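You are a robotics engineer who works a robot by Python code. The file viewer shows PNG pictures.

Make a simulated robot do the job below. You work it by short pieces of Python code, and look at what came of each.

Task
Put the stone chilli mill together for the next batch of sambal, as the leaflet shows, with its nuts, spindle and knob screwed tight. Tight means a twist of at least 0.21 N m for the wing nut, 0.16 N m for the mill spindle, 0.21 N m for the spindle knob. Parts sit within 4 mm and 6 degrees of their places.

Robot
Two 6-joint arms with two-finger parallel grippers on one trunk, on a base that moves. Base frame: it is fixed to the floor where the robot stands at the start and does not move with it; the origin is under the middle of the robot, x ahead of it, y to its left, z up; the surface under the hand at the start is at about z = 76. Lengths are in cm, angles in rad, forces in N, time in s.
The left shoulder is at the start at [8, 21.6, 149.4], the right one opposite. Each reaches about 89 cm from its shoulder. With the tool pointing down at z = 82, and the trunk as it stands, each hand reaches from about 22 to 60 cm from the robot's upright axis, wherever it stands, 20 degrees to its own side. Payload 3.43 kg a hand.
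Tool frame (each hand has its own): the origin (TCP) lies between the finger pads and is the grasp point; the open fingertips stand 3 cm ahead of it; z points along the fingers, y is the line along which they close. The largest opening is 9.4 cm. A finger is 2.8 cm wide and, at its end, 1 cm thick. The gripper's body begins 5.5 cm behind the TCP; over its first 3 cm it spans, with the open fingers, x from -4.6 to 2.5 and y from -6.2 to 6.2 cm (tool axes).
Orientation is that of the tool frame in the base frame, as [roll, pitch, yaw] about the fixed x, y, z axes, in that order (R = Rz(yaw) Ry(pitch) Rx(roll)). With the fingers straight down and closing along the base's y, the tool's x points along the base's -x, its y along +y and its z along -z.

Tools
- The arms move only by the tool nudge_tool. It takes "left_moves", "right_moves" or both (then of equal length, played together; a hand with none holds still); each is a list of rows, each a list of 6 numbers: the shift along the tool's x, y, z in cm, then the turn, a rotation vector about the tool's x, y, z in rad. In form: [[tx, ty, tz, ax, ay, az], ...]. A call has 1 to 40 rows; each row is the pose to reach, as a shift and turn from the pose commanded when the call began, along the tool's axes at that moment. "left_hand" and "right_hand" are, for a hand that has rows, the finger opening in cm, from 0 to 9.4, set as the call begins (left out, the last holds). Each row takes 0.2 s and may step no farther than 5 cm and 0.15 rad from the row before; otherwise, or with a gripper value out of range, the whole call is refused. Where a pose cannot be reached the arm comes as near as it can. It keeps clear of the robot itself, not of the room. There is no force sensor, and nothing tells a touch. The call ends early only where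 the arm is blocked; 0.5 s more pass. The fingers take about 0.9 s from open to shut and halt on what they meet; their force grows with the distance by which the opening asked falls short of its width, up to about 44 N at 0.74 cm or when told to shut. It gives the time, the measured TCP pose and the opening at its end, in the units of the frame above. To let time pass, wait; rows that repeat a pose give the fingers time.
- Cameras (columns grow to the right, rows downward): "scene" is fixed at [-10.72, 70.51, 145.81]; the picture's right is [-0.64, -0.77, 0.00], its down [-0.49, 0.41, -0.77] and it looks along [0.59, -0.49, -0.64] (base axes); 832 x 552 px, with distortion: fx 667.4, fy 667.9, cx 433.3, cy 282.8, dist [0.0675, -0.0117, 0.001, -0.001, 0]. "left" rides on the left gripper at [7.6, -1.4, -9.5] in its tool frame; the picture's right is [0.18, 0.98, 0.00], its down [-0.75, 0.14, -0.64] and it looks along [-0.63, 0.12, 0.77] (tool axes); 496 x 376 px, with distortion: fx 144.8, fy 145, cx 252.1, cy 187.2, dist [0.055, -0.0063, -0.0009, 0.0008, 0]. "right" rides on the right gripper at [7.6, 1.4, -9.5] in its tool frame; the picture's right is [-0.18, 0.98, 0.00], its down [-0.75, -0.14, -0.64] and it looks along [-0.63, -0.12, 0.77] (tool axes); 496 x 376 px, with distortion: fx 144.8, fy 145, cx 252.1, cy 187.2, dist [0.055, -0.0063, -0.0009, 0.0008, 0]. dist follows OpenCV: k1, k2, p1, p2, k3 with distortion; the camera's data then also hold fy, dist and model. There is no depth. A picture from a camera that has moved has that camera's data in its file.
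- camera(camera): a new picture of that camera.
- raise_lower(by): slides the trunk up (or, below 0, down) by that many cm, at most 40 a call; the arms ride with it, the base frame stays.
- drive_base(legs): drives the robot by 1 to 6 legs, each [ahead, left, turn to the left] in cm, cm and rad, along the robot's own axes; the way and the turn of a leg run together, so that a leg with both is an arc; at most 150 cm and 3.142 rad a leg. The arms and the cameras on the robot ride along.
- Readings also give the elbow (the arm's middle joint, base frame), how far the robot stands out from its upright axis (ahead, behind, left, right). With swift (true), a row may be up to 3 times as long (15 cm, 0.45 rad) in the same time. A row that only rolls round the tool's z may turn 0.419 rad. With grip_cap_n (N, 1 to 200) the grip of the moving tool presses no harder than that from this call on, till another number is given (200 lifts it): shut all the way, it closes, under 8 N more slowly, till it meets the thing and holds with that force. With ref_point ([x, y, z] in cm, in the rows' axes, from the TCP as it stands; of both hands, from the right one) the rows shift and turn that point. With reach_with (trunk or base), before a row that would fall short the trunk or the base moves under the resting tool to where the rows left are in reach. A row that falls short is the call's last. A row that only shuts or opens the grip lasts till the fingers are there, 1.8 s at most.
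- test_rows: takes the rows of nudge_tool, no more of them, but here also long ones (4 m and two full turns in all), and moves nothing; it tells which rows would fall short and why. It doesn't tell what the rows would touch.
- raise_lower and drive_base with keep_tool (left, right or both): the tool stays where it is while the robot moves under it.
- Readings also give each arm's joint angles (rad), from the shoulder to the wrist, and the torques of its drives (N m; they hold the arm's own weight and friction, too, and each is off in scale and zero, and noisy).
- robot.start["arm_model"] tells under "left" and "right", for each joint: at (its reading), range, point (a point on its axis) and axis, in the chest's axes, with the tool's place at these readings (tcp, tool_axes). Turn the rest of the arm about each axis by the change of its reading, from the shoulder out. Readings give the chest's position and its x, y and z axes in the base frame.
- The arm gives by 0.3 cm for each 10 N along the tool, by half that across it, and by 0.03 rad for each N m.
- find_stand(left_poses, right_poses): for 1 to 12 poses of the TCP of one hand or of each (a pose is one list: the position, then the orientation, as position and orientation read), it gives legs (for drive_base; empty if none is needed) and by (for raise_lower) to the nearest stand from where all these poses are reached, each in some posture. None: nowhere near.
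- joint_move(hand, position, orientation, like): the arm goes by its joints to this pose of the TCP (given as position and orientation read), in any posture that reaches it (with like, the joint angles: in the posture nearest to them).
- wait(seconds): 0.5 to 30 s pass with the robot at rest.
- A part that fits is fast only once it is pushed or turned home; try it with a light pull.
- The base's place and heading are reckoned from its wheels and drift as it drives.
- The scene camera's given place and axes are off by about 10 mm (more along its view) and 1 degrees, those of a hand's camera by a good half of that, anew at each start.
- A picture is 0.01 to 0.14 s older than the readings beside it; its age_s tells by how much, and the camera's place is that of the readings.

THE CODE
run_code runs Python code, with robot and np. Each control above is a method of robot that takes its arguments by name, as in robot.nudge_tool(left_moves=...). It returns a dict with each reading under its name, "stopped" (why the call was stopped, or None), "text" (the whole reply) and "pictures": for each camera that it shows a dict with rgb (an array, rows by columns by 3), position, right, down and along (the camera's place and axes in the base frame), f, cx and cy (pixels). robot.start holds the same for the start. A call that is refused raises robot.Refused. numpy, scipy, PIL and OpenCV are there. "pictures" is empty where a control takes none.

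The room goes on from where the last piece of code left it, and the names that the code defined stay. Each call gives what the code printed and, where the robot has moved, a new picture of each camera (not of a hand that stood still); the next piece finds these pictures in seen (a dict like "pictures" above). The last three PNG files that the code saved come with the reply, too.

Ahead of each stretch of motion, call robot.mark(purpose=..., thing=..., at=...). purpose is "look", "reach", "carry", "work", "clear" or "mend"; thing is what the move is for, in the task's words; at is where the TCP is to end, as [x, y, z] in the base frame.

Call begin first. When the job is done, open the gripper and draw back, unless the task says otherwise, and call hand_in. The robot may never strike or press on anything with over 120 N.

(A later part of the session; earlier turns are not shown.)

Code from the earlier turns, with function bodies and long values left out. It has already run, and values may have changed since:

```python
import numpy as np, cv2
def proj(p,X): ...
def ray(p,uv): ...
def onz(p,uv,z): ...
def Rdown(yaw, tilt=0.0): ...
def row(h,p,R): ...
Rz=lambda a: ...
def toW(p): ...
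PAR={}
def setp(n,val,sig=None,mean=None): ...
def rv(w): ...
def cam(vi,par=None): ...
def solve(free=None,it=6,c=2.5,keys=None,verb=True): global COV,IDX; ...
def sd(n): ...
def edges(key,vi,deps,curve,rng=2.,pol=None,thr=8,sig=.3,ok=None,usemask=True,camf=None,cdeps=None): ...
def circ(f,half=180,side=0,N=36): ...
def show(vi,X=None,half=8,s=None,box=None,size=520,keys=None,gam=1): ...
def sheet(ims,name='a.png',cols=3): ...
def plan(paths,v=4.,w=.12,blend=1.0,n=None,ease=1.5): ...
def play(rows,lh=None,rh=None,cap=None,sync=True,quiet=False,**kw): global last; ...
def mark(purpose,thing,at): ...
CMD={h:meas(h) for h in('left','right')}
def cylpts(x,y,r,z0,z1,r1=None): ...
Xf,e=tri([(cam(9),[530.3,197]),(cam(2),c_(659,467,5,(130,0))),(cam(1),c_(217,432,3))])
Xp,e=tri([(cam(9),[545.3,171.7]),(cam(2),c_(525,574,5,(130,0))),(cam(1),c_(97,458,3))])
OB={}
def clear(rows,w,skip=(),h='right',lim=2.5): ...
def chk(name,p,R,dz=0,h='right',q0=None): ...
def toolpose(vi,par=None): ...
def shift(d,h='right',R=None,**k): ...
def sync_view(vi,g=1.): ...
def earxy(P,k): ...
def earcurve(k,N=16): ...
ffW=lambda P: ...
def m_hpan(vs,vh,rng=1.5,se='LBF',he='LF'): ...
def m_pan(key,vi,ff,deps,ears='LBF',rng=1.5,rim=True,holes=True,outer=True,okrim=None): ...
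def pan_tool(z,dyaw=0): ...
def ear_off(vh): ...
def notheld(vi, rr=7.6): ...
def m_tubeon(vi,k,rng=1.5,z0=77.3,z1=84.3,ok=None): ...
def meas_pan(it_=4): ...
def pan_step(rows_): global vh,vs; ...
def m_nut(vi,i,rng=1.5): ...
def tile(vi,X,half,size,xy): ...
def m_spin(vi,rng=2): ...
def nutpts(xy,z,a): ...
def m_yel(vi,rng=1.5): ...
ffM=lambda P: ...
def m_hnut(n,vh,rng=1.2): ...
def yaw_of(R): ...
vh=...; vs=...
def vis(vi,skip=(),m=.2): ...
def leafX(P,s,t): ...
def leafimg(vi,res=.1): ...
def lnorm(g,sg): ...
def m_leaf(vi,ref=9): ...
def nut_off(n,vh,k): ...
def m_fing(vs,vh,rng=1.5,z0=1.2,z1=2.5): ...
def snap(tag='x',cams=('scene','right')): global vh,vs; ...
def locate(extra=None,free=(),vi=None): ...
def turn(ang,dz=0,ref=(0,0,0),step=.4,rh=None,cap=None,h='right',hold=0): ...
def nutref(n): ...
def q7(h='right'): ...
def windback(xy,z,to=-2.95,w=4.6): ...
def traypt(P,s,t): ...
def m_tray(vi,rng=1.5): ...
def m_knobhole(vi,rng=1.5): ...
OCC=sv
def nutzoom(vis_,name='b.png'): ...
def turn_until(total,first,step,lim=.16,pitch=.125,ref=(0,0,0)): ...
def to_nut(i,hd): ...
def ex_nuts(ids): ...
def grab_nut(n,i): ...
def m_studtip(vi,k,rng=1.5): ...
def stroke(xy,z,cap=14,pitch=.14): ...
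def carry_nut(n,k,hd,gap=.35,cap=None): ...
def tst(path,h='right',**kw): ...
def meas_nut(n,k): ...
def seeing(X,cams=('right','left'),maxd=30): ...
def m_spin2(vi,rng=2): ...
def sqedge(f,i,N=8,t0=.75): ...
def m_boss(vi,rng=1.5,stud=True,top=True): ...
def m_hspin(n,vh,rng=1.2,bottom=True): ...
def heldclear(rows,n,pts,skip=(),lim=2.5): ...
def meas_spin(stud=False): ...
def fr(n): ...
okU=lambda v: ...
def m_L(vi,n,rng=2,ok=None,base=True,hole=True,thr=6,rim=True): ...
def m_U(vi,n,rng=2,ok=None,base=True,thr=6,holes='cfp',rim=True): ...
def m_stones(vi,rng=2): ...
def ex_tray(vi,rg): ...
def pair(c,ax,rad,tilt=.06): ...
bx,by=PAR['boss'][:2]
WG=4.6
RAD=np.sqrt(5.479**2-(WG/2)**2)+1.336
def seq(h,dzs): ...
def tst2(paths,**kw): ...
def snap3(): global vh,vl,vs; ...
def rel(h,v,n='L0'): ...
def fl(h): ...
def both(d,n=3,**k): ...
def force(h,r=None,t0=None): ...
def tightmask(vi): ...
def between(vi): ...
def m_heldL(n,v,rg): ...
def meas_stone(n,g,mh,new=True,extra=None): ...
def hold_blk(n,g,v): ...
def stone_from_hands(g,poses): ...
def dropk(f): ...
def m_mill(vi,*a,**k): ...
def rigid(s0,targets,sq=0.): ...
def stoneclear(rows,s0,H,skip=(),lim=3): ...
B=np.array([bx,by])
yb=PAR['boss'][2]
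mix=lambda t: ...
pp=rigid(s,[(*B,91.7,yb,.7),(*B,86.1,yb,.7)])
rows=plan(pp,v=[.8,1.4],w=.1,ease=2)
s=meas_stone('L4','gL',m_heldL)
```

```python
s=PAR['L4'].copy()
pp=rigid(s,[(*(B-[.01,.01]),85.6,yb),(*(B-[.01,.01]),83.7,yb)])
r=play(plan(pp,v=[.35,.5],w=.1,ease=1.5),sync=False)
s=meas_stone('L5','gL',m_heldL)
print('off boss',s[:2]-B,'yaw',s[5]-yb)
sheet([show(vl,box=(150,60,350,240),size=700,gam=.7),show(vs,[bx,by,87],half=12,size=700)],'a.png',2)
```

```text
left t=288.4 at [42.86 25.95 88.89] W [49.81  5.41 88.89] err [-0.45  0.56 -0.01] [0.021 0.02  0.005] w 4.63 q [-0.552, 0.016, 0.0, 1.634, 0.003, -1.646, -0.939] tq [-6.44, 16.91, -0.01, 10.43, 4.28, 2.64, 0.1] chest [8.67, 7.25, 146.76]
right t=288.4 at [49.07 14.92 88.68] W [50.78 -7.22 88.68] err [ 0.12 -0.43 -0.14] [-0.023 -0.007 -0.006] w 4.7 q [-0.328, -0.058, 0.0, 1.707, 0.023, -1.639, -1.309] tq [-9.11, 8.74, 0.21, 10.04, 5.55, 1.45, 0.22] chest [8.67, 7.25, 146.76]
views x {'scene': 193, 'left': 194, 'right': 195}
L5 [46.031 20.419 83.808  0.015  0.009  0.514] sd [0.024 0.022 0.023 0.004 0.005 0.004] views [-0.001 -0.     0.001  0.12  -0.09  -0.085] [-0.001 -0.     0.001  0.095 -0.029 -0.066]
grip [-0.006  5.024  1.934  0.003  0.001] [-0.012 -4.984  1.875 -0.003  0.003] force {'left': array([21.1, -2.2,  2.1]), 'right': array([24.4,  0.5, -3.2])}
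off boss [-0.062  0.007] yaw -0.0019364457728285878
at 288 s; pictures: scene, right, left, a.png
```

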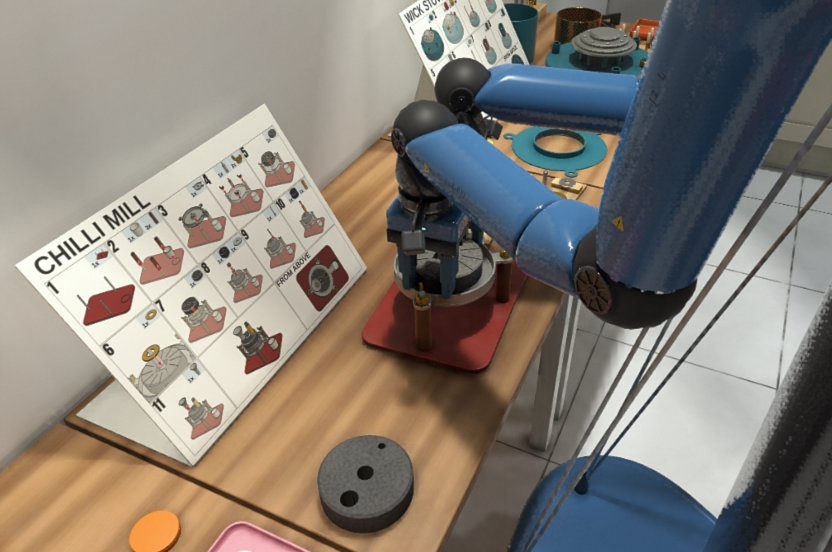

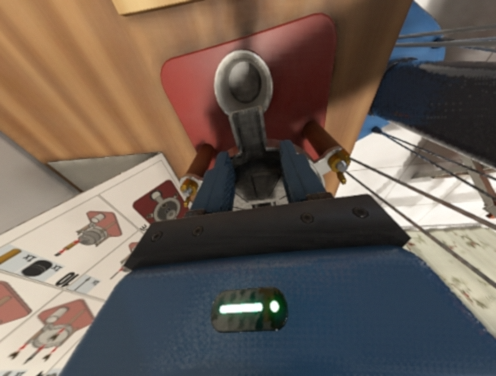

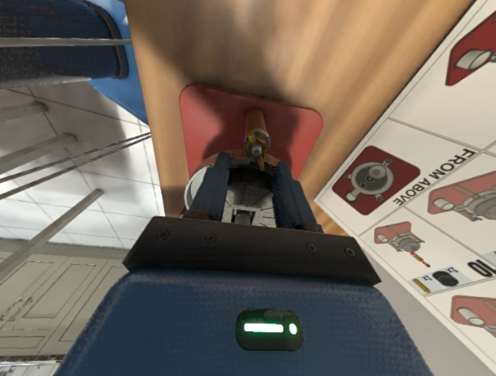

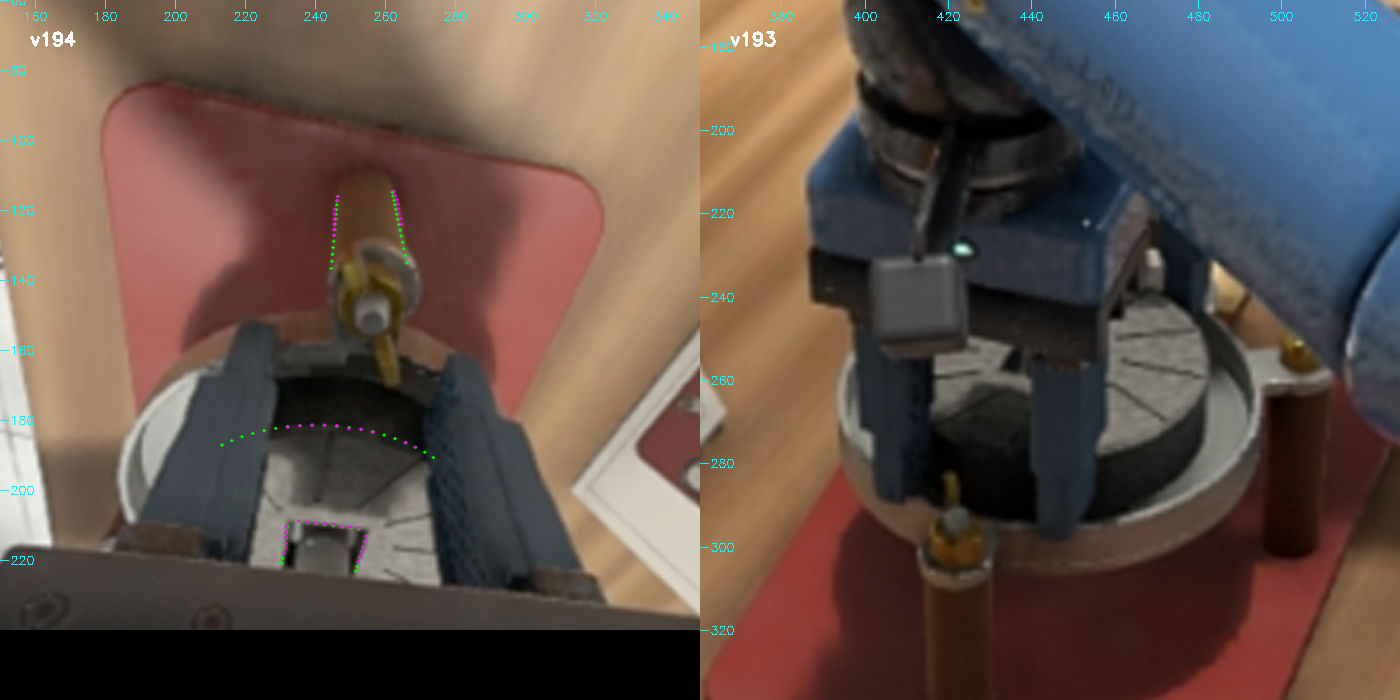

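```python
WV=seeing([55,-16,78],maxd=34); print(WV)
vv_=[2,6,9,71,111,137,159,161,163,176]
sheet([show(v,[55,-16,78],half=9,size=480,keys=['zz']) for v in vv_],'a.png',4)
```

```text
[(159, 21.0), (161, 21.1)]
at 288 s; pictures: a.png
```

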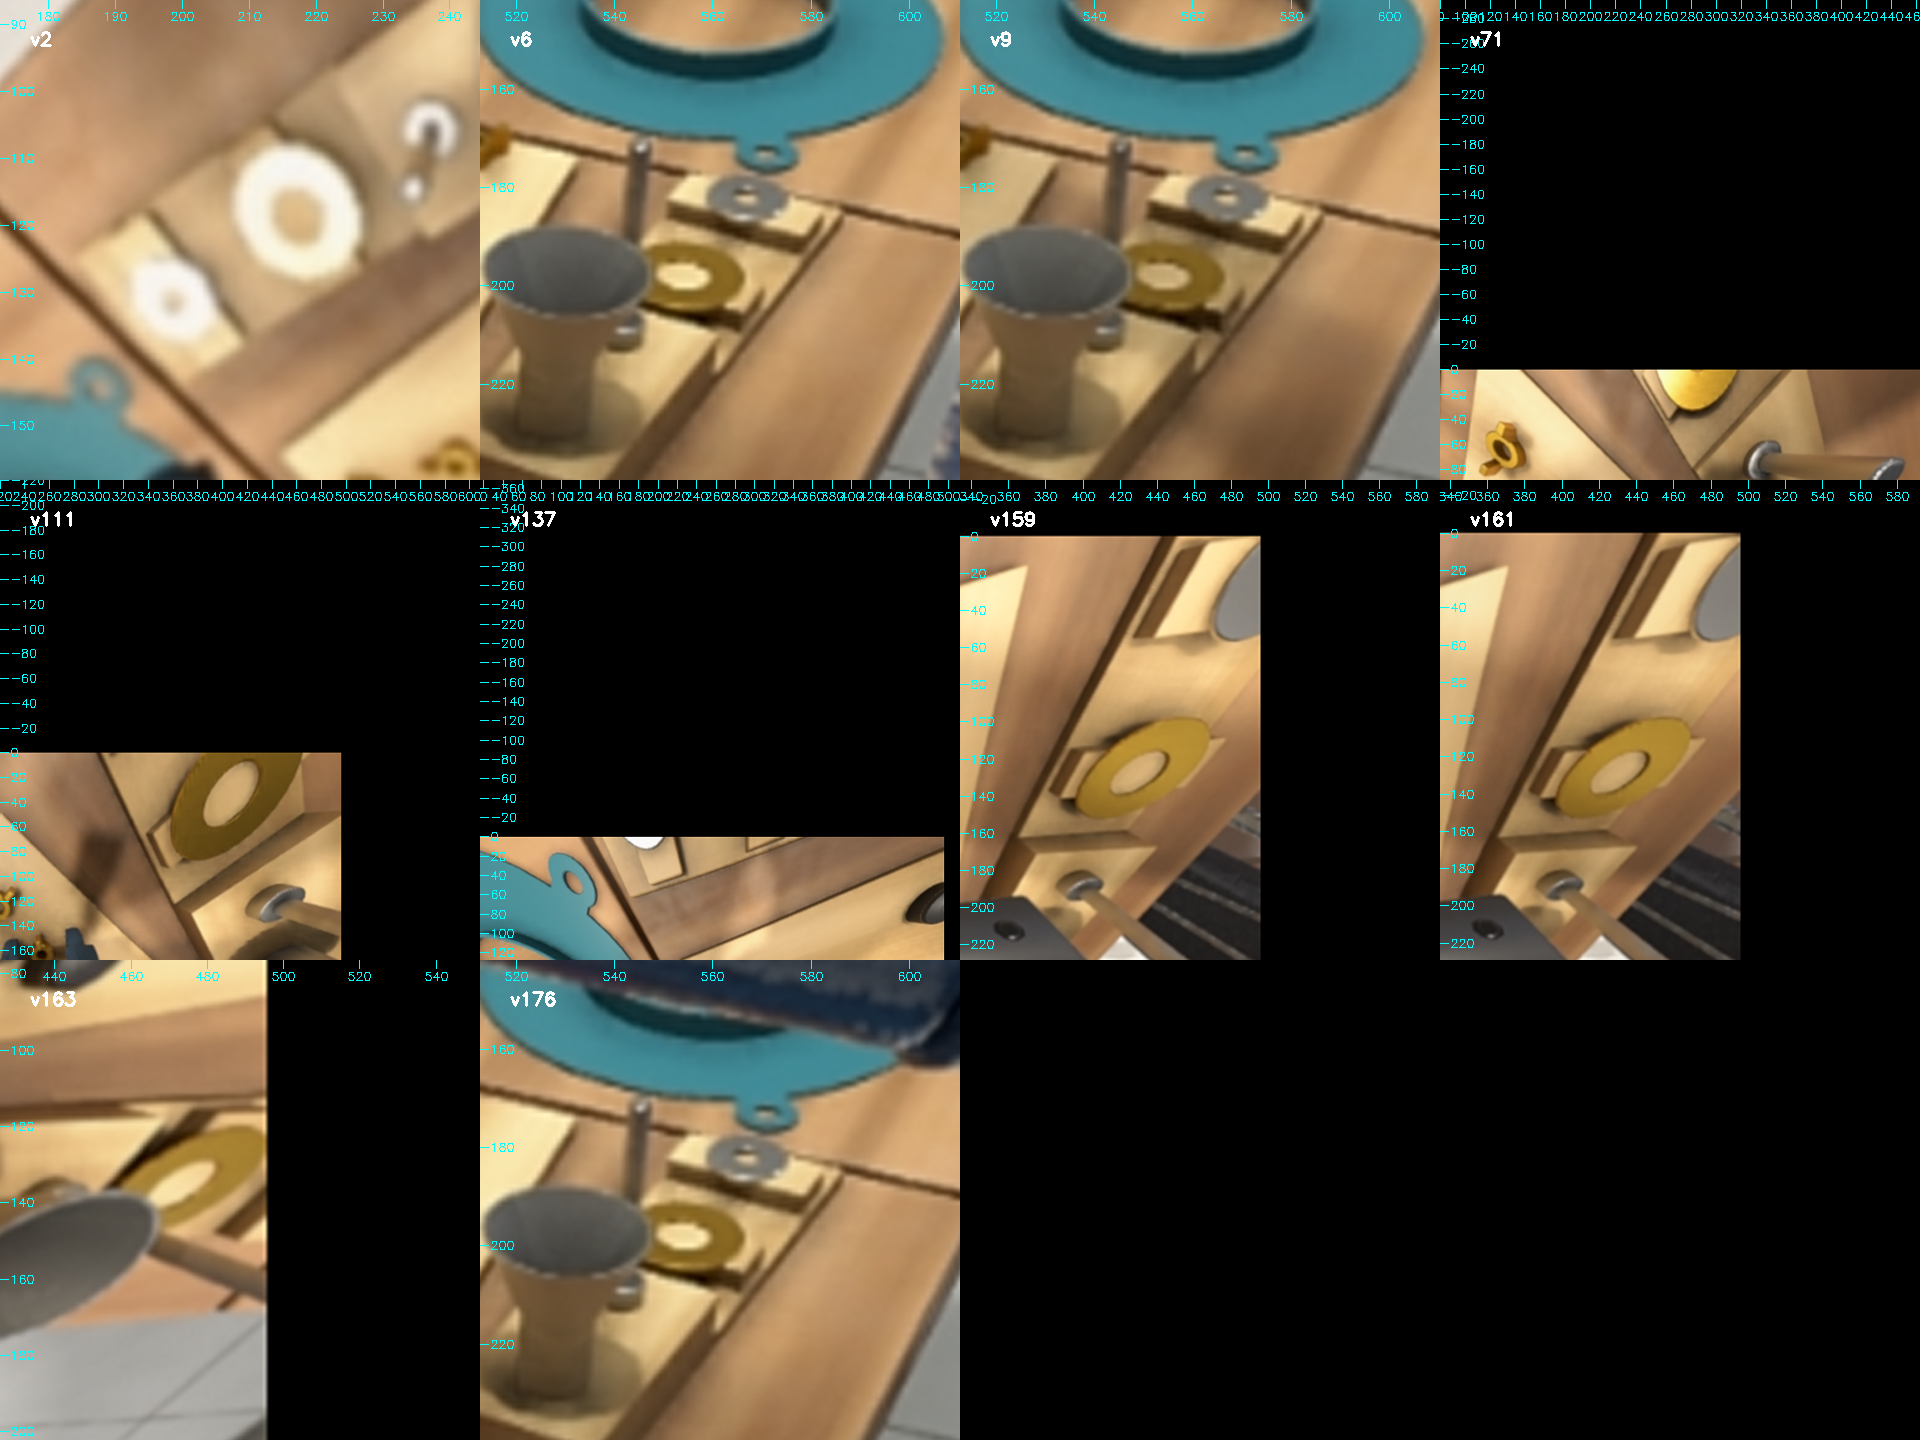

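```python
def T(*obs):
    A=np.zeros((3,3)); b=np.zeros(3)
    for v,uv in obs:
        c=cam(v); d=np.ravel(ray(c,np.array([uv],float))); d/=np.linalg.norm(d); w=(c['f']/np.linalg.norm(c['position']-[55,-14,78]))**2; M=(np.eye(3)-np.outer(d,d))*w; A+=M; b+=M@c['position']
    X=np.linalg.solve(A,b); return X,[np.round(proj(cam(v),X)-uv,1) for v,uv in obs]
Xb,e=T((2,(217,118)),(176,(554.5,198)),(159,(428.5,125))); print(Xb,toW(Xb),e)
Xs,e=T((2,(198.5,131)),(176,(567,182.3))); print(Xs,toW(Xs),e)
setp('WB',[*Xb,2.3,1.0],[1,1,1,.5,.3]); setp('WS',[*Xs[:2],Xb[2],1.55,.45],[1,1,1,.5,.3])
def m_wash(vi,n,rng=2,ok=None,side=None):
    edges(n+'o',vi,[n],circ(lambda P:P[n][:4],*(side or (100,180)),N=24),rng,thr=6,ok=ok)
    edges(n+'i',vi,[n],circ(lambda P:P[n][[0,1,2,4]],80,0,N=12),rng,thr=6,ok=ok)
for it in range(5):
    rg=4 if it<3 else 2
    for v in(159,161,111): m_wash(v,'WB',rg)
    m_wash(2,'WB',rg/2,side=(180,0)); m_wash(176,'WB',rg/2,ok=lambda X,uv:uv[:,0]>549)
    m_wash(2,'WS',rg/2,side=(180,0)); m_wash(176,'WS',rg/2)
    for v in(159,161,137): m_wash(v,'WS',rg,side=(180,0))
    solve(['WB','WS'],verb=False)
print(PAR['WB'],sd('WB'),PAR['WS'],sd('WS'),toW(PAR['WB'][:3]),toW(PAR['WS'][:3]))
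sheet([show(2,box=(180,100,245,150),size=600,keys=['W']),show(176,box=(530,165,595,215),size=600,keys=['W']),show(159,box=(350,0,496,210),size=600,keys=['W']),show(111,box=(330,0,496,160),size=600,keys=['W']),show(137,box=(130,0,340,80),size=600,keys=['W'])],'a.png',3)
```

```text
[ 54.72  -13.92   77.363] [ 43.71  -35.742  77.363] [array([-0.4,  0.6]), array([0.1, 0.3]), array([-0.3,  0.4])]
[ 56.706 -19.56   77.57 ] [ 43.126 -41.692  77.57 ] [array([0.1, 0.1]), array([0.1, 0. ])]
[ 54.678 -13.786  77.587   2.292   0.968] [0.011 0.005 0.014 0.008 0.007] [ 56.722 -19.611  77.493   1.56    0.326] [0.016 0.015 0.014 0.013 0.056] [ 43.729 -35.602  77.587] [ 43.119 -41.745  77.493]
at 288 s; pictures: a.png
```

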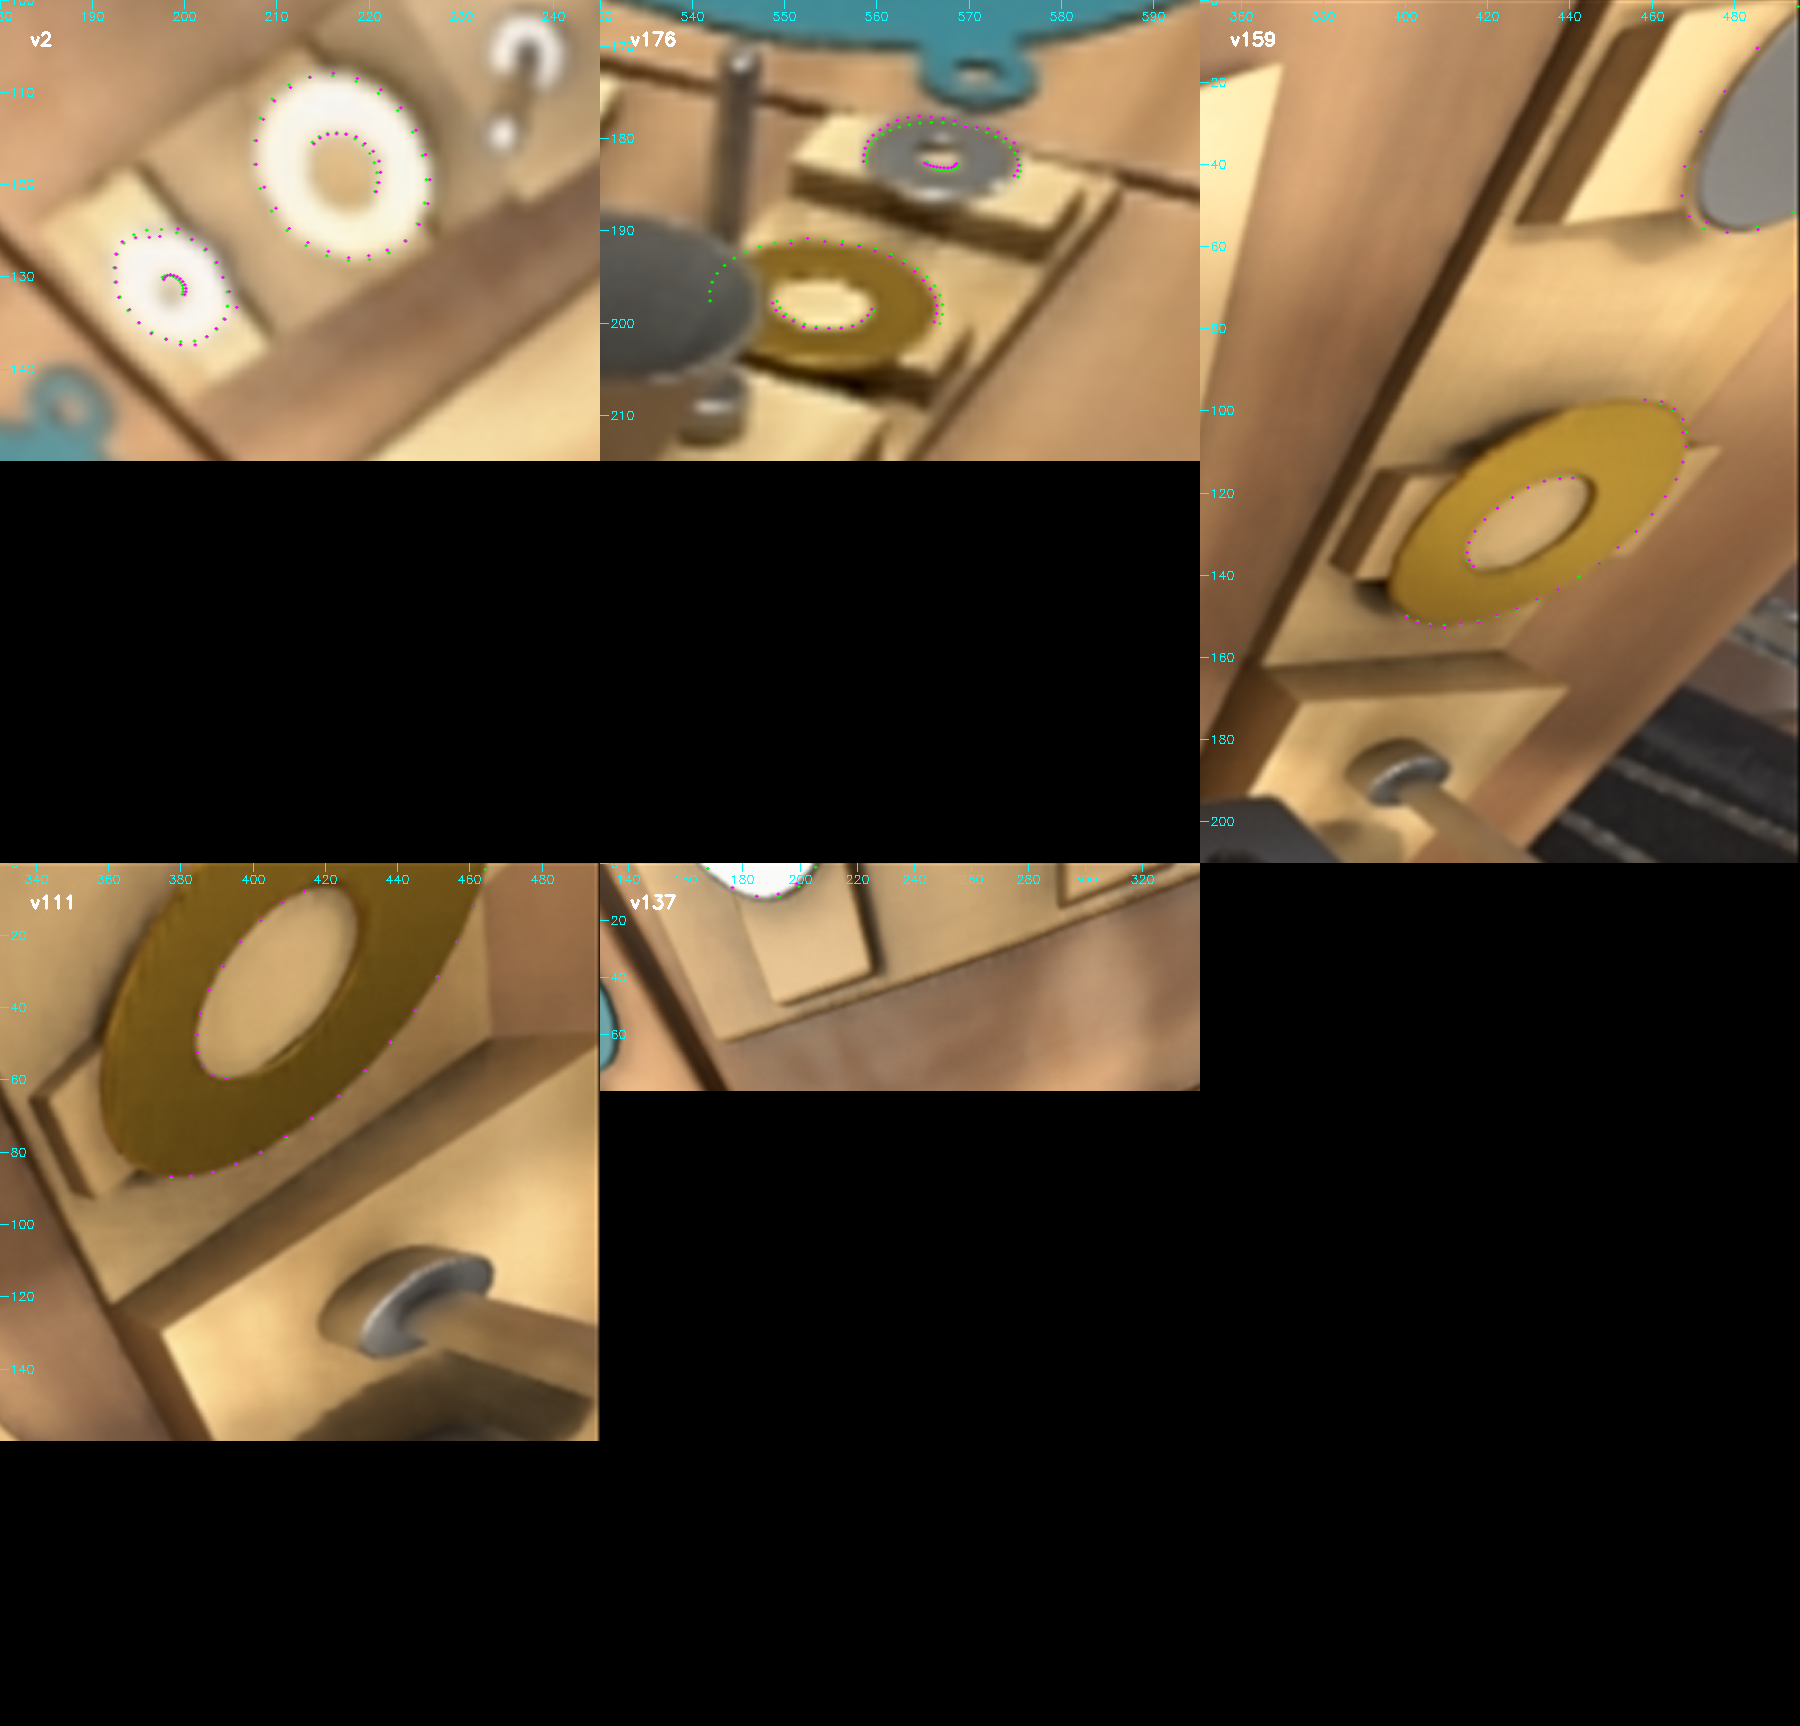

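```python
for nm,ob in dict(blkTop=[(159,(375,171)),(111,(375.5,129.5))],blkBase=[(159,(365,162)),(111,(361,122))],blkTop2=[(159,(440,167)),(176,(560.5,210))],ribA=[(159,(401,116)),(111,(343,65.5))],ribB=[(159,(387.5,141)),(111,(356.5,93))],ribBase=[(159,(393.5,114.5)),(111,(338,65))],srib=[(159,(438,54.5)),(137,(225,38)),(176,(550.7,182.7))],srib2=[(159,(465,3)),(137,(193,49)),(176,(555,177.5))],collar=[(159,(401,190)),(111,(448,123))]).items():
    X,e=T(*ob); print(nm,X.round(2),toW(X).round(2),e)
print(toW(np.r_[Xp[:2],0]),toW(np.r_[Xf[:2],0]),Xp,Xf)
print(toW(onz(cam(176),np.array([[579,190.],[582.5,184.5],[566,205.5],[570,200.5]]),77.38)))
```

```text
blkTop [56.11 -9.1  78.16] [ 47.   -31.96  78.16] [array([0. , 0.2]), array([-0.1, -0.1])]
blkBase [56.17 -9.17 76.41] [ 47.04 -32.05  76.41] [array([0. , 0.1]), array([-0., -0.])]
blkTop2 [ 50.66 -11.03  78.2 ] [ 41.25 -31.4   78.2 ] [array([-1.5,  0.2]), array([ 0.8, -0.4])]
ribA [ 57.7  -13.99  77.41] [ 46.38 -37.07  77.41] [array([-0.1,  0.3]), array([-0.1, -0.1])]
ribB [ 56.96 -11.99  77.44] [ 46.56 -34.94  77.44] [array([ 0. , -0.4]), array([0.1, 0.2])]
ribBase [ 57.62 -13.95  76.52] [ 46.33 -37.    76.52] [array([ 0.1, -0.2]), array([0.1, 0.1])]
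srib [ 58.93 -17.57  77.36] [ 45.98 -40.83  77.36] [array([-1.7,  0.5]), array([ 0. , -0.3]), array([ 0.3, -0.4])]
srib2 [ 59.62 -19.53  77.27] [ 45.78 -42.9   77.27] [array([-2.3,  3.3]), array([-0.6,  0.4]), array([0.2, 0.2])]
collar [52.64 -8.09 79.11] [ 44.29 -29.58  79.11] [array([0.1, 0.4]), array([-0.3, -0.2])]
[ 44.417 -29.533   0.   ] [ 44.879 -23.542   0.   ] [52.736 -7.995 86.151] [50.623 -2.37  84.471]
[[ 40.392 -40.257  77.38 ]
 [ 40.315 -42.4    77.38 ]
 [ 41.118 -34.239  77.38 ]
 [ 40.921 -36.126  77.38 ]]
at 288 s; pictures: none, as the robot has not moved
```

```python
HA=np.radians(109.5); es=np.array([np.cos(HA),np.sin(HA),0]); et=np.array([es[1],-es[0],0]); wb=np.r_[PAR['WB'][:2],0]
def slab(s0,s1,t0,t1,z): return np.array([wb+s*es+t*et+[0,0,z] for s in np.linspace(s0,s1,max(2,int((s1-s0)/.25))) for t in np.linspace(t0,t1,max(2,int((t1-t0)/.25)))])
OB['block']=np.vstack([slab(3.94,5,-2.9,2.9,z) for z in(76.6,77,77.4,77.8,78.17)]); OB['ribB']=slab(-1.07,1.07,-2.75,2.75,77.41); OB['ribS']=slab(-7.25,-5.05,-2.75,2.75,77.38); OB['hold']=slab(-9,3.9,-3,3,76.42)
OB['wb']=cylpts(*PAR['WB'][:2],2.29,77.4,77.59); OB['ws']=cylpts(*PAR['WS'][:2],1.56,77.4,77.56); OB['pin']=cylpts(52.7,-8.03,.42,79,86.2)
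for hd,th,dx in((11,-.33,0),(13,-.3,.3),(11,-.27,.3),(15,-.35,.2)):
    R=Rdown(np.radians(hd),th); g=np.r_[PAR['WB'][:2],77.5]-R@[dx,0,2.72]
    print(hd,th,dx,'lowest corner',round(min((g+R@[x,0,3.09])[2] for x in(-1.34,1.34)),2)); clear([(g,R)],5.15,lim=1.5); chk('g',g,R); chk('up',g+[0,0,8],R)
    Rm=Rdown(np.radians(150),th); chk('mill',np.r_[B,92.6]-Rm@[dx,0,2.72],Rm)
cU=np.r_[PAR['U0'][:2],79.21-1.75]
for ax in(115,125,135,145,155):
    q=pair(cU,np.radians(ax),RAD-.7,.04); q2=pair(cU,np.radians(ax),RAD+.6,.04); q3=pair([bx,by,94.6],np.radians(ax+4.3),RAD-.7,.04)
    pp={h:[(CMD[h][0]+[0,0,6],CMD[h][1]),(q2[h][0]+[0,0,14],q2[h][1]),q2[h],q[h],(q[h][0]+[0,0,12],q[h][1]),q3[h]] for h in q}
    rr=plan(pp,n=40,blend=0.); print(ax,robot.test_rows(**{h+'_moves':[row(h,*x) for x in rr[h]] for h in rr})['text'])
```

```text
11 -0.33 0 lowest corner 76.72
clearance {('pin', 'finger'): (1.16, 0), ('pin', 'body'): (0.74, 0), ('block', 'tip'): (0.2, 0), ('block', 'finger'): (0.76, 0), ('ribB', 'tip'): (1.27, 0), ('ribS', 'tip'): (1.3, 0), ('hold', 'tip'): (0.36, 0), ('wb', 'tip'): (0.29, 0), ('ws', 'tip'): (0.98, 0), ('ws', 'finger'): (1.45, 0)}
g 0 [ 0.53  0.1   0.    1.21 -0.09 -1.63 -0.27] err 0.00 margin 0.38 j6 elbow [ 25. -22. 111.]
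up 0 [ 0.53  0.05  0.    1.54 -0.1  -1.9  -0.3 ] err 0.00 margin 0.11 j6 elbow [ 24. -21. 111.]
mill 0 [-0.72  0.02  0.    1.79 -0.34 -1.83 -1.55] err 0.00 margin 0.17 j6 elbow [ 22. -16. 111.]
13 -0.3 0.3 lowest corner 76.66
clearance {('pin', 'finger'): (1.18, 0), ('pin', 'body'): (0.58, 0), ('block', 'tip'): (0.28, 0), ('block', 'finger'): (0.74, 0), ('ribB', 'tip'): (1.29, 0), ('ribS', 'tip'): (1.3, 0), ('hold', 'tip'): (0.31, 0), ('wb', 'tip'): (0.29, 0), ('ws', 'tip'): (1.0, 0)}
g 0 [ 0.52  0.09  0.    1.23 -0.09 -1.61 -0.31] err 0.00 margin 0.40 j6 elbow [ 25. -22. 111.]
up 0 [ 0.52  0.03  0.    1.56 -0.1  -1.87 -0.33] err 0.00 margin 0.13 j6 elbow [ 23. -21. 111.]
mill 0 [-0.71  0.02  0.    1.79 -0.31 -1.83 -1.55] err 0.00 margin 0.17 j6 elbow [ 22. -16. 111.]
11 -0.27 0.3 lowest corner 76.71
clearance {('pin', 'finger'): (1.16, 0), ('pin', 'body'): (0.54, 0), ('block', 'tip'): (0.25, 0), ('block', 'finger'): (0.8, 0), ('ribB', 'tip'): (1.22, 0), ('ribS', 'tip'): (1.26, 0), ('hold', 'tip'): (0.36, 0), ('wb', 'tip'): (0.29, 0), ('ws', 'tip'): (0.98, 0)}
g 0 [ 0.54  0.07  0.    1.26 -0.08 -1.59 -0.28] err 0.00 margin 0.42 j6 elbow [ 24. -22. 111.]
up 0 [ 0.54  0.02  0.    1.58 -0.08 -1.86 -0.3 ] err 0.00 margin 0.15 j6 elbow [ 23. -21. 111.]
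mill 0 [-0.69  0.02  0.    1.8  -0.28 -1.83 -1.56] err 0.00 margin 0.17 j6 elbow [ 22. -16. 111.]
15 -0.35 0.2 lowest corner 76.62
clearance {('pin', 'finger'): (1.19, 0), ('pin', 'body'): (0.7, 0), ('block', 'tip'): (0.29, 0), ('block', 'finger'): (0.64, 0), ('ribB', 'tip'): (1.37, 0), ('ribS', 'tip'): (1.36, 0), ('ribS', 'finger'): (1.49, 0), ('hold', 'tip'): (0.27, 0), ('wb', 'tip'): (0.29, 0), ('ws', 'tip'): (1.02, 0)}
g 0 [ 0.51  0.12  0.    1.18 -0.11 -1.63 -0.32] err 0.00 margin 0.37 j6 elbow [ 26. -23. 111.]
up 0 [ 0.51  0.06  0.    1.51 -0.12 -1.9  -0.36] err 0.00 margin 0.10 j6 elbow [ 24. -22. 111.]
mill 0 [-0.74  0.02  0.    1.78 -0.36 -1.83 -1.53] err 0.00 margin 0.17 j6 elbow [ 22. -16. 111.]
115 right hand would fall short: row 17, 21, 22, 23, 24, 25, 26 (row 17: the arm would meet the robot's body; short by 0.9 cm and 0.0 rad; another posture of the arm reaches the last pose; with reach_with the robot looks for a place from which the rows are in reach)
125 right hand would fall short: row 22 (row 22: the arm is stretched; short by 0.6 cm and 0.0 rad; another posture of the arm reaches the last pose; with reach_with the robot looks for a place from which the rows are in reach)
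135 right hand would fall short: row 22 (row 22: the arm is stretched; short by 1.4 cm and 0.0 rad; another posture of the arm reaches the last pose; with reach_with the robot looks for a place from which the rows are in reach)
145 right hand would fall short: row 21, 22 (row 21: the arm is stretched; short by 1.2 cm and 0.0 rad; another posture of the arm reaches the last pose; with reach_with the robot looks for a place from which the rows are in reach)
155 right hand would fall short: row 20, 21, 22, 23 (row 20: the arm is stretched; short by 0.5 cm and 0.0 rad; another posture of the arm reaches the last pose; with reach_with the robot looks for a place from which the rows are in reach)
at 288 s; pictures: scene
```

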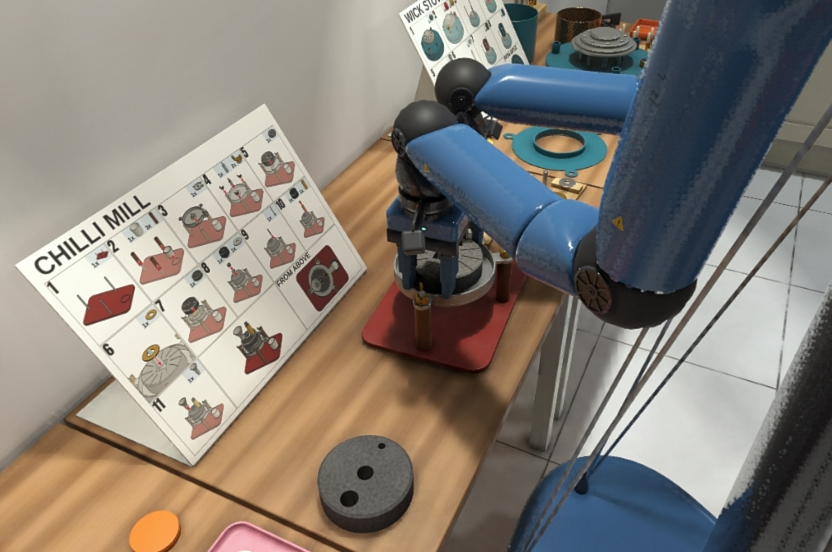

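```python
OB['lowM']=np.vstack([cylpts(bx,by,5.48,83.8,86.75)]+[cylpts(bx,by,r_,86.7,86.75) for r_ in(2,3,4,5)]); OCC['lowM']=(bx,by,5.5,83.7,86.75)
Rw=Rdown(np.radians(12),-.34); QW=np.array([.1,0,2.72]); gw=np.r_[PAR['WB'][:2],77.5]-Rw@QW
axU=np.radians(130); qU=pair(np.r_[PAR['U0'][:2],79.21-1.75],axU,RAD+.6,.04)
mark('clear','lower stone',CMD['right'][0]+[0,0,4])
pp={}
for h in CMD:
    f,l=fl(h); p,R=CMD[h]; pp[h]=[(p-1.25*f+[0,0,.05],R),(p-1.5*f+[0,0,3.6],R)]
rows1=plan(pp,v=[.5,2.0],blend=.5,ease=1)
pr,Rr_=pp['right'][-1]; pl,Rl=pp['left'][-1]
pp['right']+=[(np.r_[(.15*pr+.85*gw)[:2],92],Rdown(np.radians(25),-.15)),(gw+[0,0,8],Rw),(gw+[0,0,1.7],Rw)]
pp['left']+=[(np.r_[(.2*pl+.8*qU['left'][0])[:2],92],qU['left'][1]),(qU['left'][0]+[0,0,10],qU['left'][1]),(qU['left'][0]+[0,0,9],qU['left'][1])]
rows=tst2(pp,v=[.5,2,4.5,3.5,2],w=.14,blend=.7,ease=1.2)
for h in rows: clear(rows[h],5.15,h=h,lim=1.5)
```

```text
23 every row is in reach
clearance {('pan', 'tip'): (0.61, 0), ('lowM', 'tip'): (-0.26, 0), ('lowM', 'finger'): (1.48, 0)}
clearance {('pan', 'tip'): (0.51, 0), ('lowM', 'tip'): (-0.19, 0), ('lowM', 'finger'): (1.41, 0), ('pin', 'tip'): (1.13, 17), ('pin', 'finger'): (1.17, 22), ('block', 'tip'): (0.63, 22), ('wb', 'tip'): (1.04, 22), ('ws', 'tip'): (1.36, 22)}
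at 288 s; pictures: scene
```

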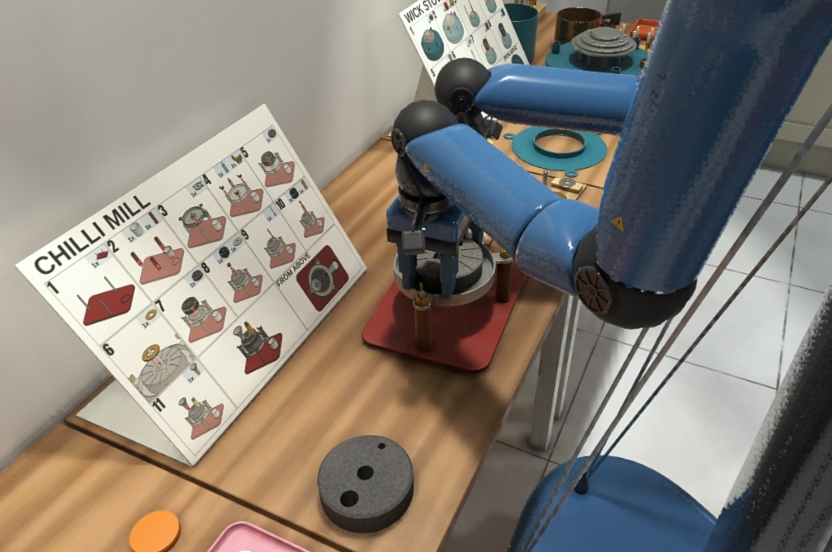

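```python
r=both({'left':(-1.25,0,.05),'right':(-1.25,0,.05)},n=3)
pp={h:[(CMD[h][0]-.25*fl(h)[0]+[0,0,3.6],CMD[h][1])] for h in CMD}
pr,Rr_=pp['right'][-1]; pl,Rl=pp['left'][-1]
pp['right']+=[(np.r_[(.3*pr+.7*gw)[:2],93],Rdown(np.radians(35),-.1)),(gw+[-.5,-.3,10.8],Rdown(np.radians(12),-.24)),(gw+[0,0,5],Rw),(gw+[0,0,1.7],Rw)]
pp['left']+=[(np.r_[(.3*pl+.7*qU['left'][0])[:2],92],qU['left'][1]),(qU['left'][0]+[0,0,10.5],qU['left'][1]),(qU['left'][0]+[0,0,9.3],qU['left'][1]),(qU['left'][0]+[0,0,9],qU['left'][1])]
rows=tst2(pp,v=[2,4.5,4,3,2],w=.14,blend=.8,ease=1.2)
c_=[clear(rows[h],5.15,h=h,lim=1.5) for h in rows]
assert min([v[0] for k,v in c_[1].items() if k[0]=='pin'] if list(rows)[1]=='right' else [v[0] for k,v in c_[0].items() if k[0]=='pin'])>1.0
mark('reach','brass washer',gw)
r=play(rows,rh=5.15,sync=False)
snap3(); 
def ex_w(vi,rg):
    ex_tray(vi,rg)
    if 'wb' in OB: m_wash(vi,'WB',rg,side=(180,0))
    if 'ws' in OB: m_wash(vi,'WS',rg,side=(180,0))
locate(ex_w); p,R=toolpose(vh); print('washer in tool',(np.r_[PAR['WB'][:2],77.5]-p)@R,'tool-cmd',p-CMD['right'][0],PAR['v%d'%vh],sd('v%d'%vh))
sheet([show(vh,box=(0,0,496,376),size=900),show(vh,box=(190,110,330,220),size=800,gam=.8)],'a.png',2)
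```

```text
left t=289.4 at [42.64 26.45 88.97] W [49.82  5.95 88.97] err [-0.06 -0.03  0.02] [-0.002  0.004  0.003] w 4.54 q [-0.525, -0.002, 0.0, 1.658, 0.028, -1.632, -0.967] tq [0.34, 8.25, 0.02, 7.12, 0.08, 0.13, 0.02] chest [8.64, 7.25, 146.75]
right t=289.4 at [49.46 14.31 88.71] W [50.87 -7.93 88.71] err [-0.09  0.05 -0.16] [ 0.004  0.    -0.006] w 4.64 q [-0.293, -0.063, 0.0, 1.714, 0.047, -1.632, -1.34] tq [-0.35, 5.57, 0.22, 8.07, 0.16, -0.15, -0.06] chest [8.64, 7.25, 146.75]
21 every row is in reach
clearance {('pan', 'tip'): (1.49, 0), ('lowM', 'tip'): (0.61, 0)}
clearance {('pan', 'tip'): (1.4, 0), ('lowM', 'tip'): (0.66, 0), ('pin', 'finger'): (1.17, 20), ('block', 'tip'): (0.63, 20), ('wb', 'tip'): (1.04, 20), ('ws', 'tip'): (1.36, 20)}
left t=294.1 at [23.87 52.91 89.51] W [43.99 37.86 89.51] err [-0.13 -0.07 -0.04] [-0.005 -0.002  0.   ] w 4.54 q [0.518, -0.192, 0.0, 1.868, 0.044, -1.688, -1.82] tq [0.16, 4.82, -0.03, 6.98, 0.05, 0.0, 0.03] chest [8.67, 7.24, 146.75]
right t=294.1 at [ 55.65 -13.68  81.6 ] W [ 44.65 -35.92  81.6 ] err [-0.01 -0.1  -0.13] [ 0.005  0.003 -0.008] w 5.16 q [0.527, 0.099, 0.0, 1.265, -0.094, -1.695, -0.291] tq [-1.25, 7.09, 0.22, 7.21, -0.04, -0.87, 0.03] chest [8.67, 7.24, 146.75]
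views x {'scene': 196, 'left': 197, 'right': 198}
washer in tool [-0.307  0.04   4.154] tool-cmd [ 0.116 -0.031 -0.215] [ 0.     0.    -0.001  0.155  0.146 -0.049] [0.001 0.001 0.001 0.02  0.022 0.024]
at 294 s; pictures: scene, right, left, a.png
```

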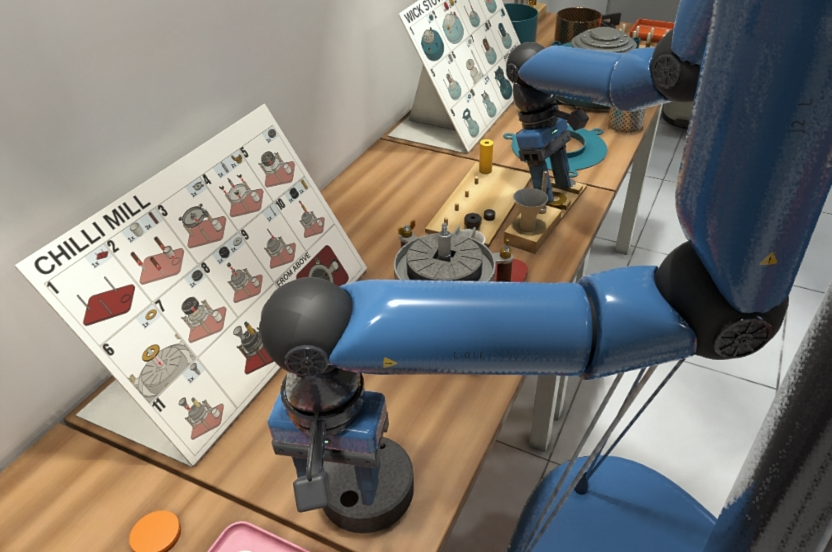

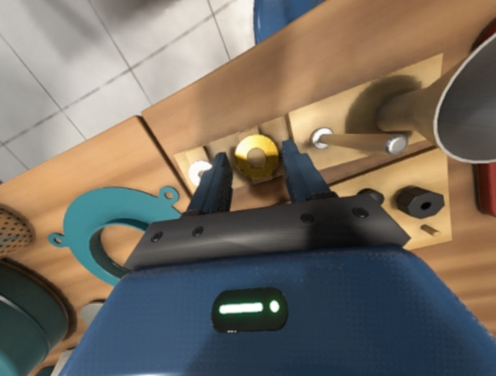

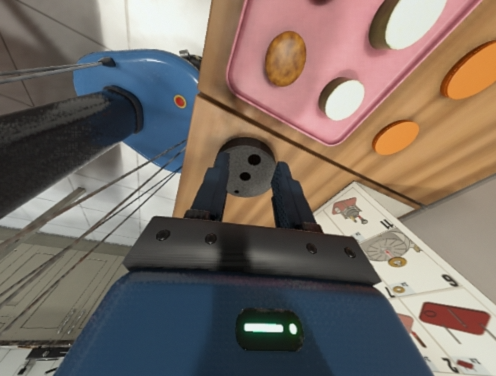

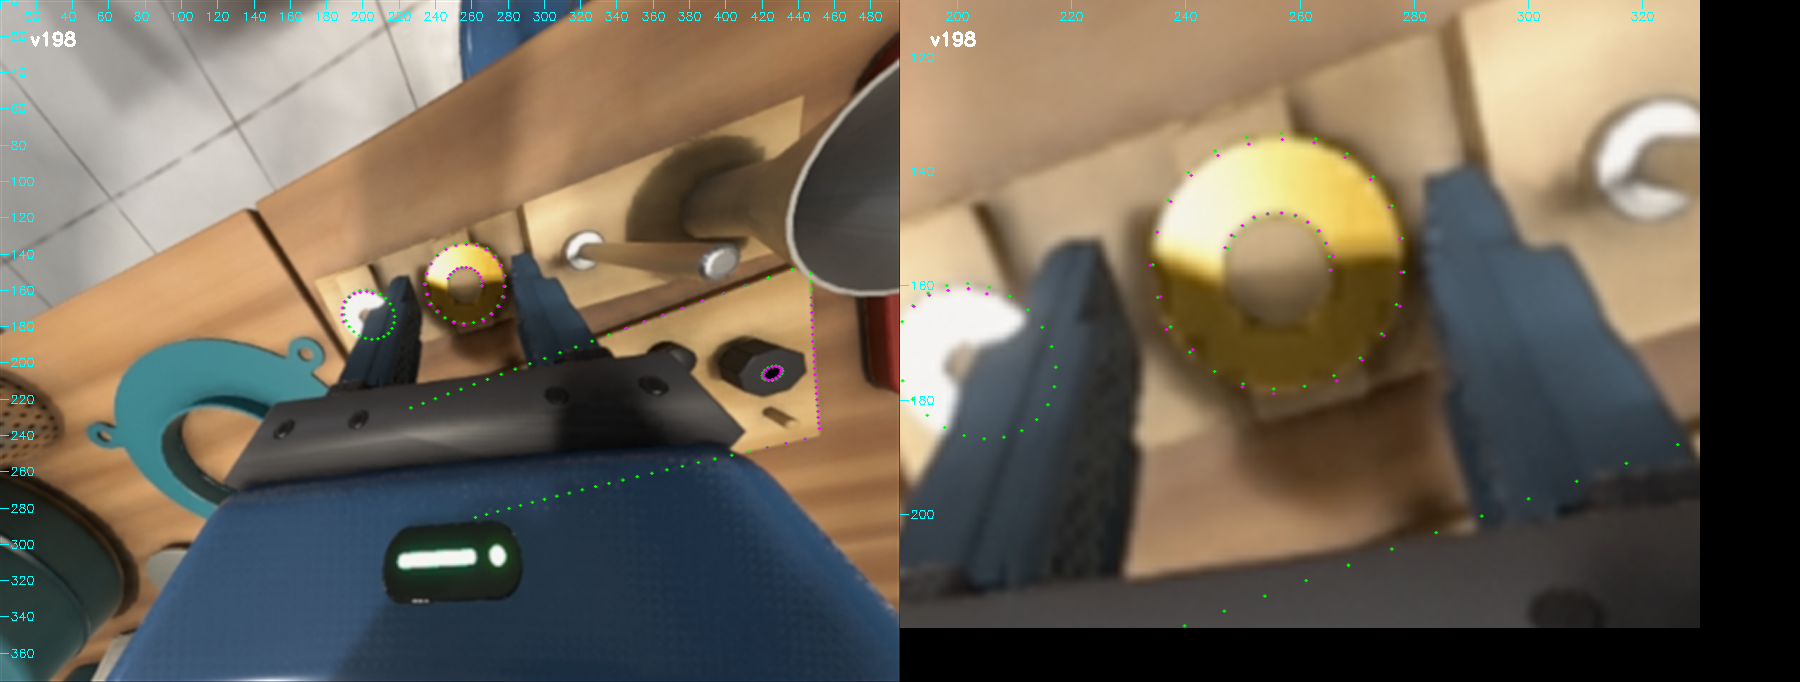

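```python
for it in range(2):
    ex_w(vh,1.5); solve(['WB','WS','v%d'%vh,'v159','v161','v111'],verb=False)
print(PAR['WB'],PAR['WS'])
X=onz(cam(vh),np.array([[289.3,115],[291.8,130],[293.5,139]]),78.17); print('block edge s',(X-np.r_[PAR['WB'][:2],0])@es)
p,R=toolpose(vh); gw=np.r_[PAR['WB'][:2],PAR['WB'][2]-.09]-R@QW; d=gw-p; print(d); clear([(gw,R)],5.16,lim=1)
```

```text
[ 54.661 -13.775  77.586   2.286   0.975] [ 56.745 -19.593  77.514   1.549   0.337]
block edge s [4.    3.948 3.93 ]
[-0.118  0.005 -1.461]
clearance {('pin', 'body'): (0.86, 0), ('block', 'tip'): (0.2, 0), ('block', 'finger'): (0.71, 0), ('hold', 'tip'): (0.3, 0), ('wb', 'tip'): (0.28, 0), ('ws', 'tip'): (0.99, 0)}
at 294 s; pictures: none, as the robot has not moved
```

```python
sync_view(vh,.6)
shift(d*[.7,1,.96]-.04*es,n=4)
snap(); locate(ex_w); p,R=toolpose(vh); q=(np.r_[PAR['WB'][:2],77.5]-p)@R; print('washer in tool',q,'tool-cmd',p-CMD['right'][0]); clear([(p,R)],5.16,lim=1)
sheet([show(vh,box=(190,110,330,220),size=800,gam=.8)],'a.png',2)
```

```text
sync [ 0.11 -0.   -0.25] [ 0.002  0.003 -0.006]
right t=295.0 at [ 55.52 -13.69  80.34] W [ 44.53 -35.87  80.34] err [-0.13 -0.08  0.16] [ 0.004  0.001 -0.005] w 5.16 q [0.531, 0.11, 0.0, 1.21, -0.094, -1.649, -0.29] tq [-0.52, 7.8, 0.14, 6.46, -0.11, -0.7, -0.01] chest [8.66, 7.25, 146.75]
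views x {'scene': 199, 'right': 200}
washer in tool [-0.016  0.048  2.938] tool-cmd [-0.032 -0.026  0.092]
clearance {('pin', 'body'): (0.82, 0), ('block', 'tip'): (0.25, 0), ('block', 'finger'): (0.96, 0), ('hold', 'tip'): (0.55, 0), ('wb', 'tip'): (0.26, 0), ('ws', 'tip'): (0.95, 0)}
at 295 s; pictures: scene, right, a.png
```

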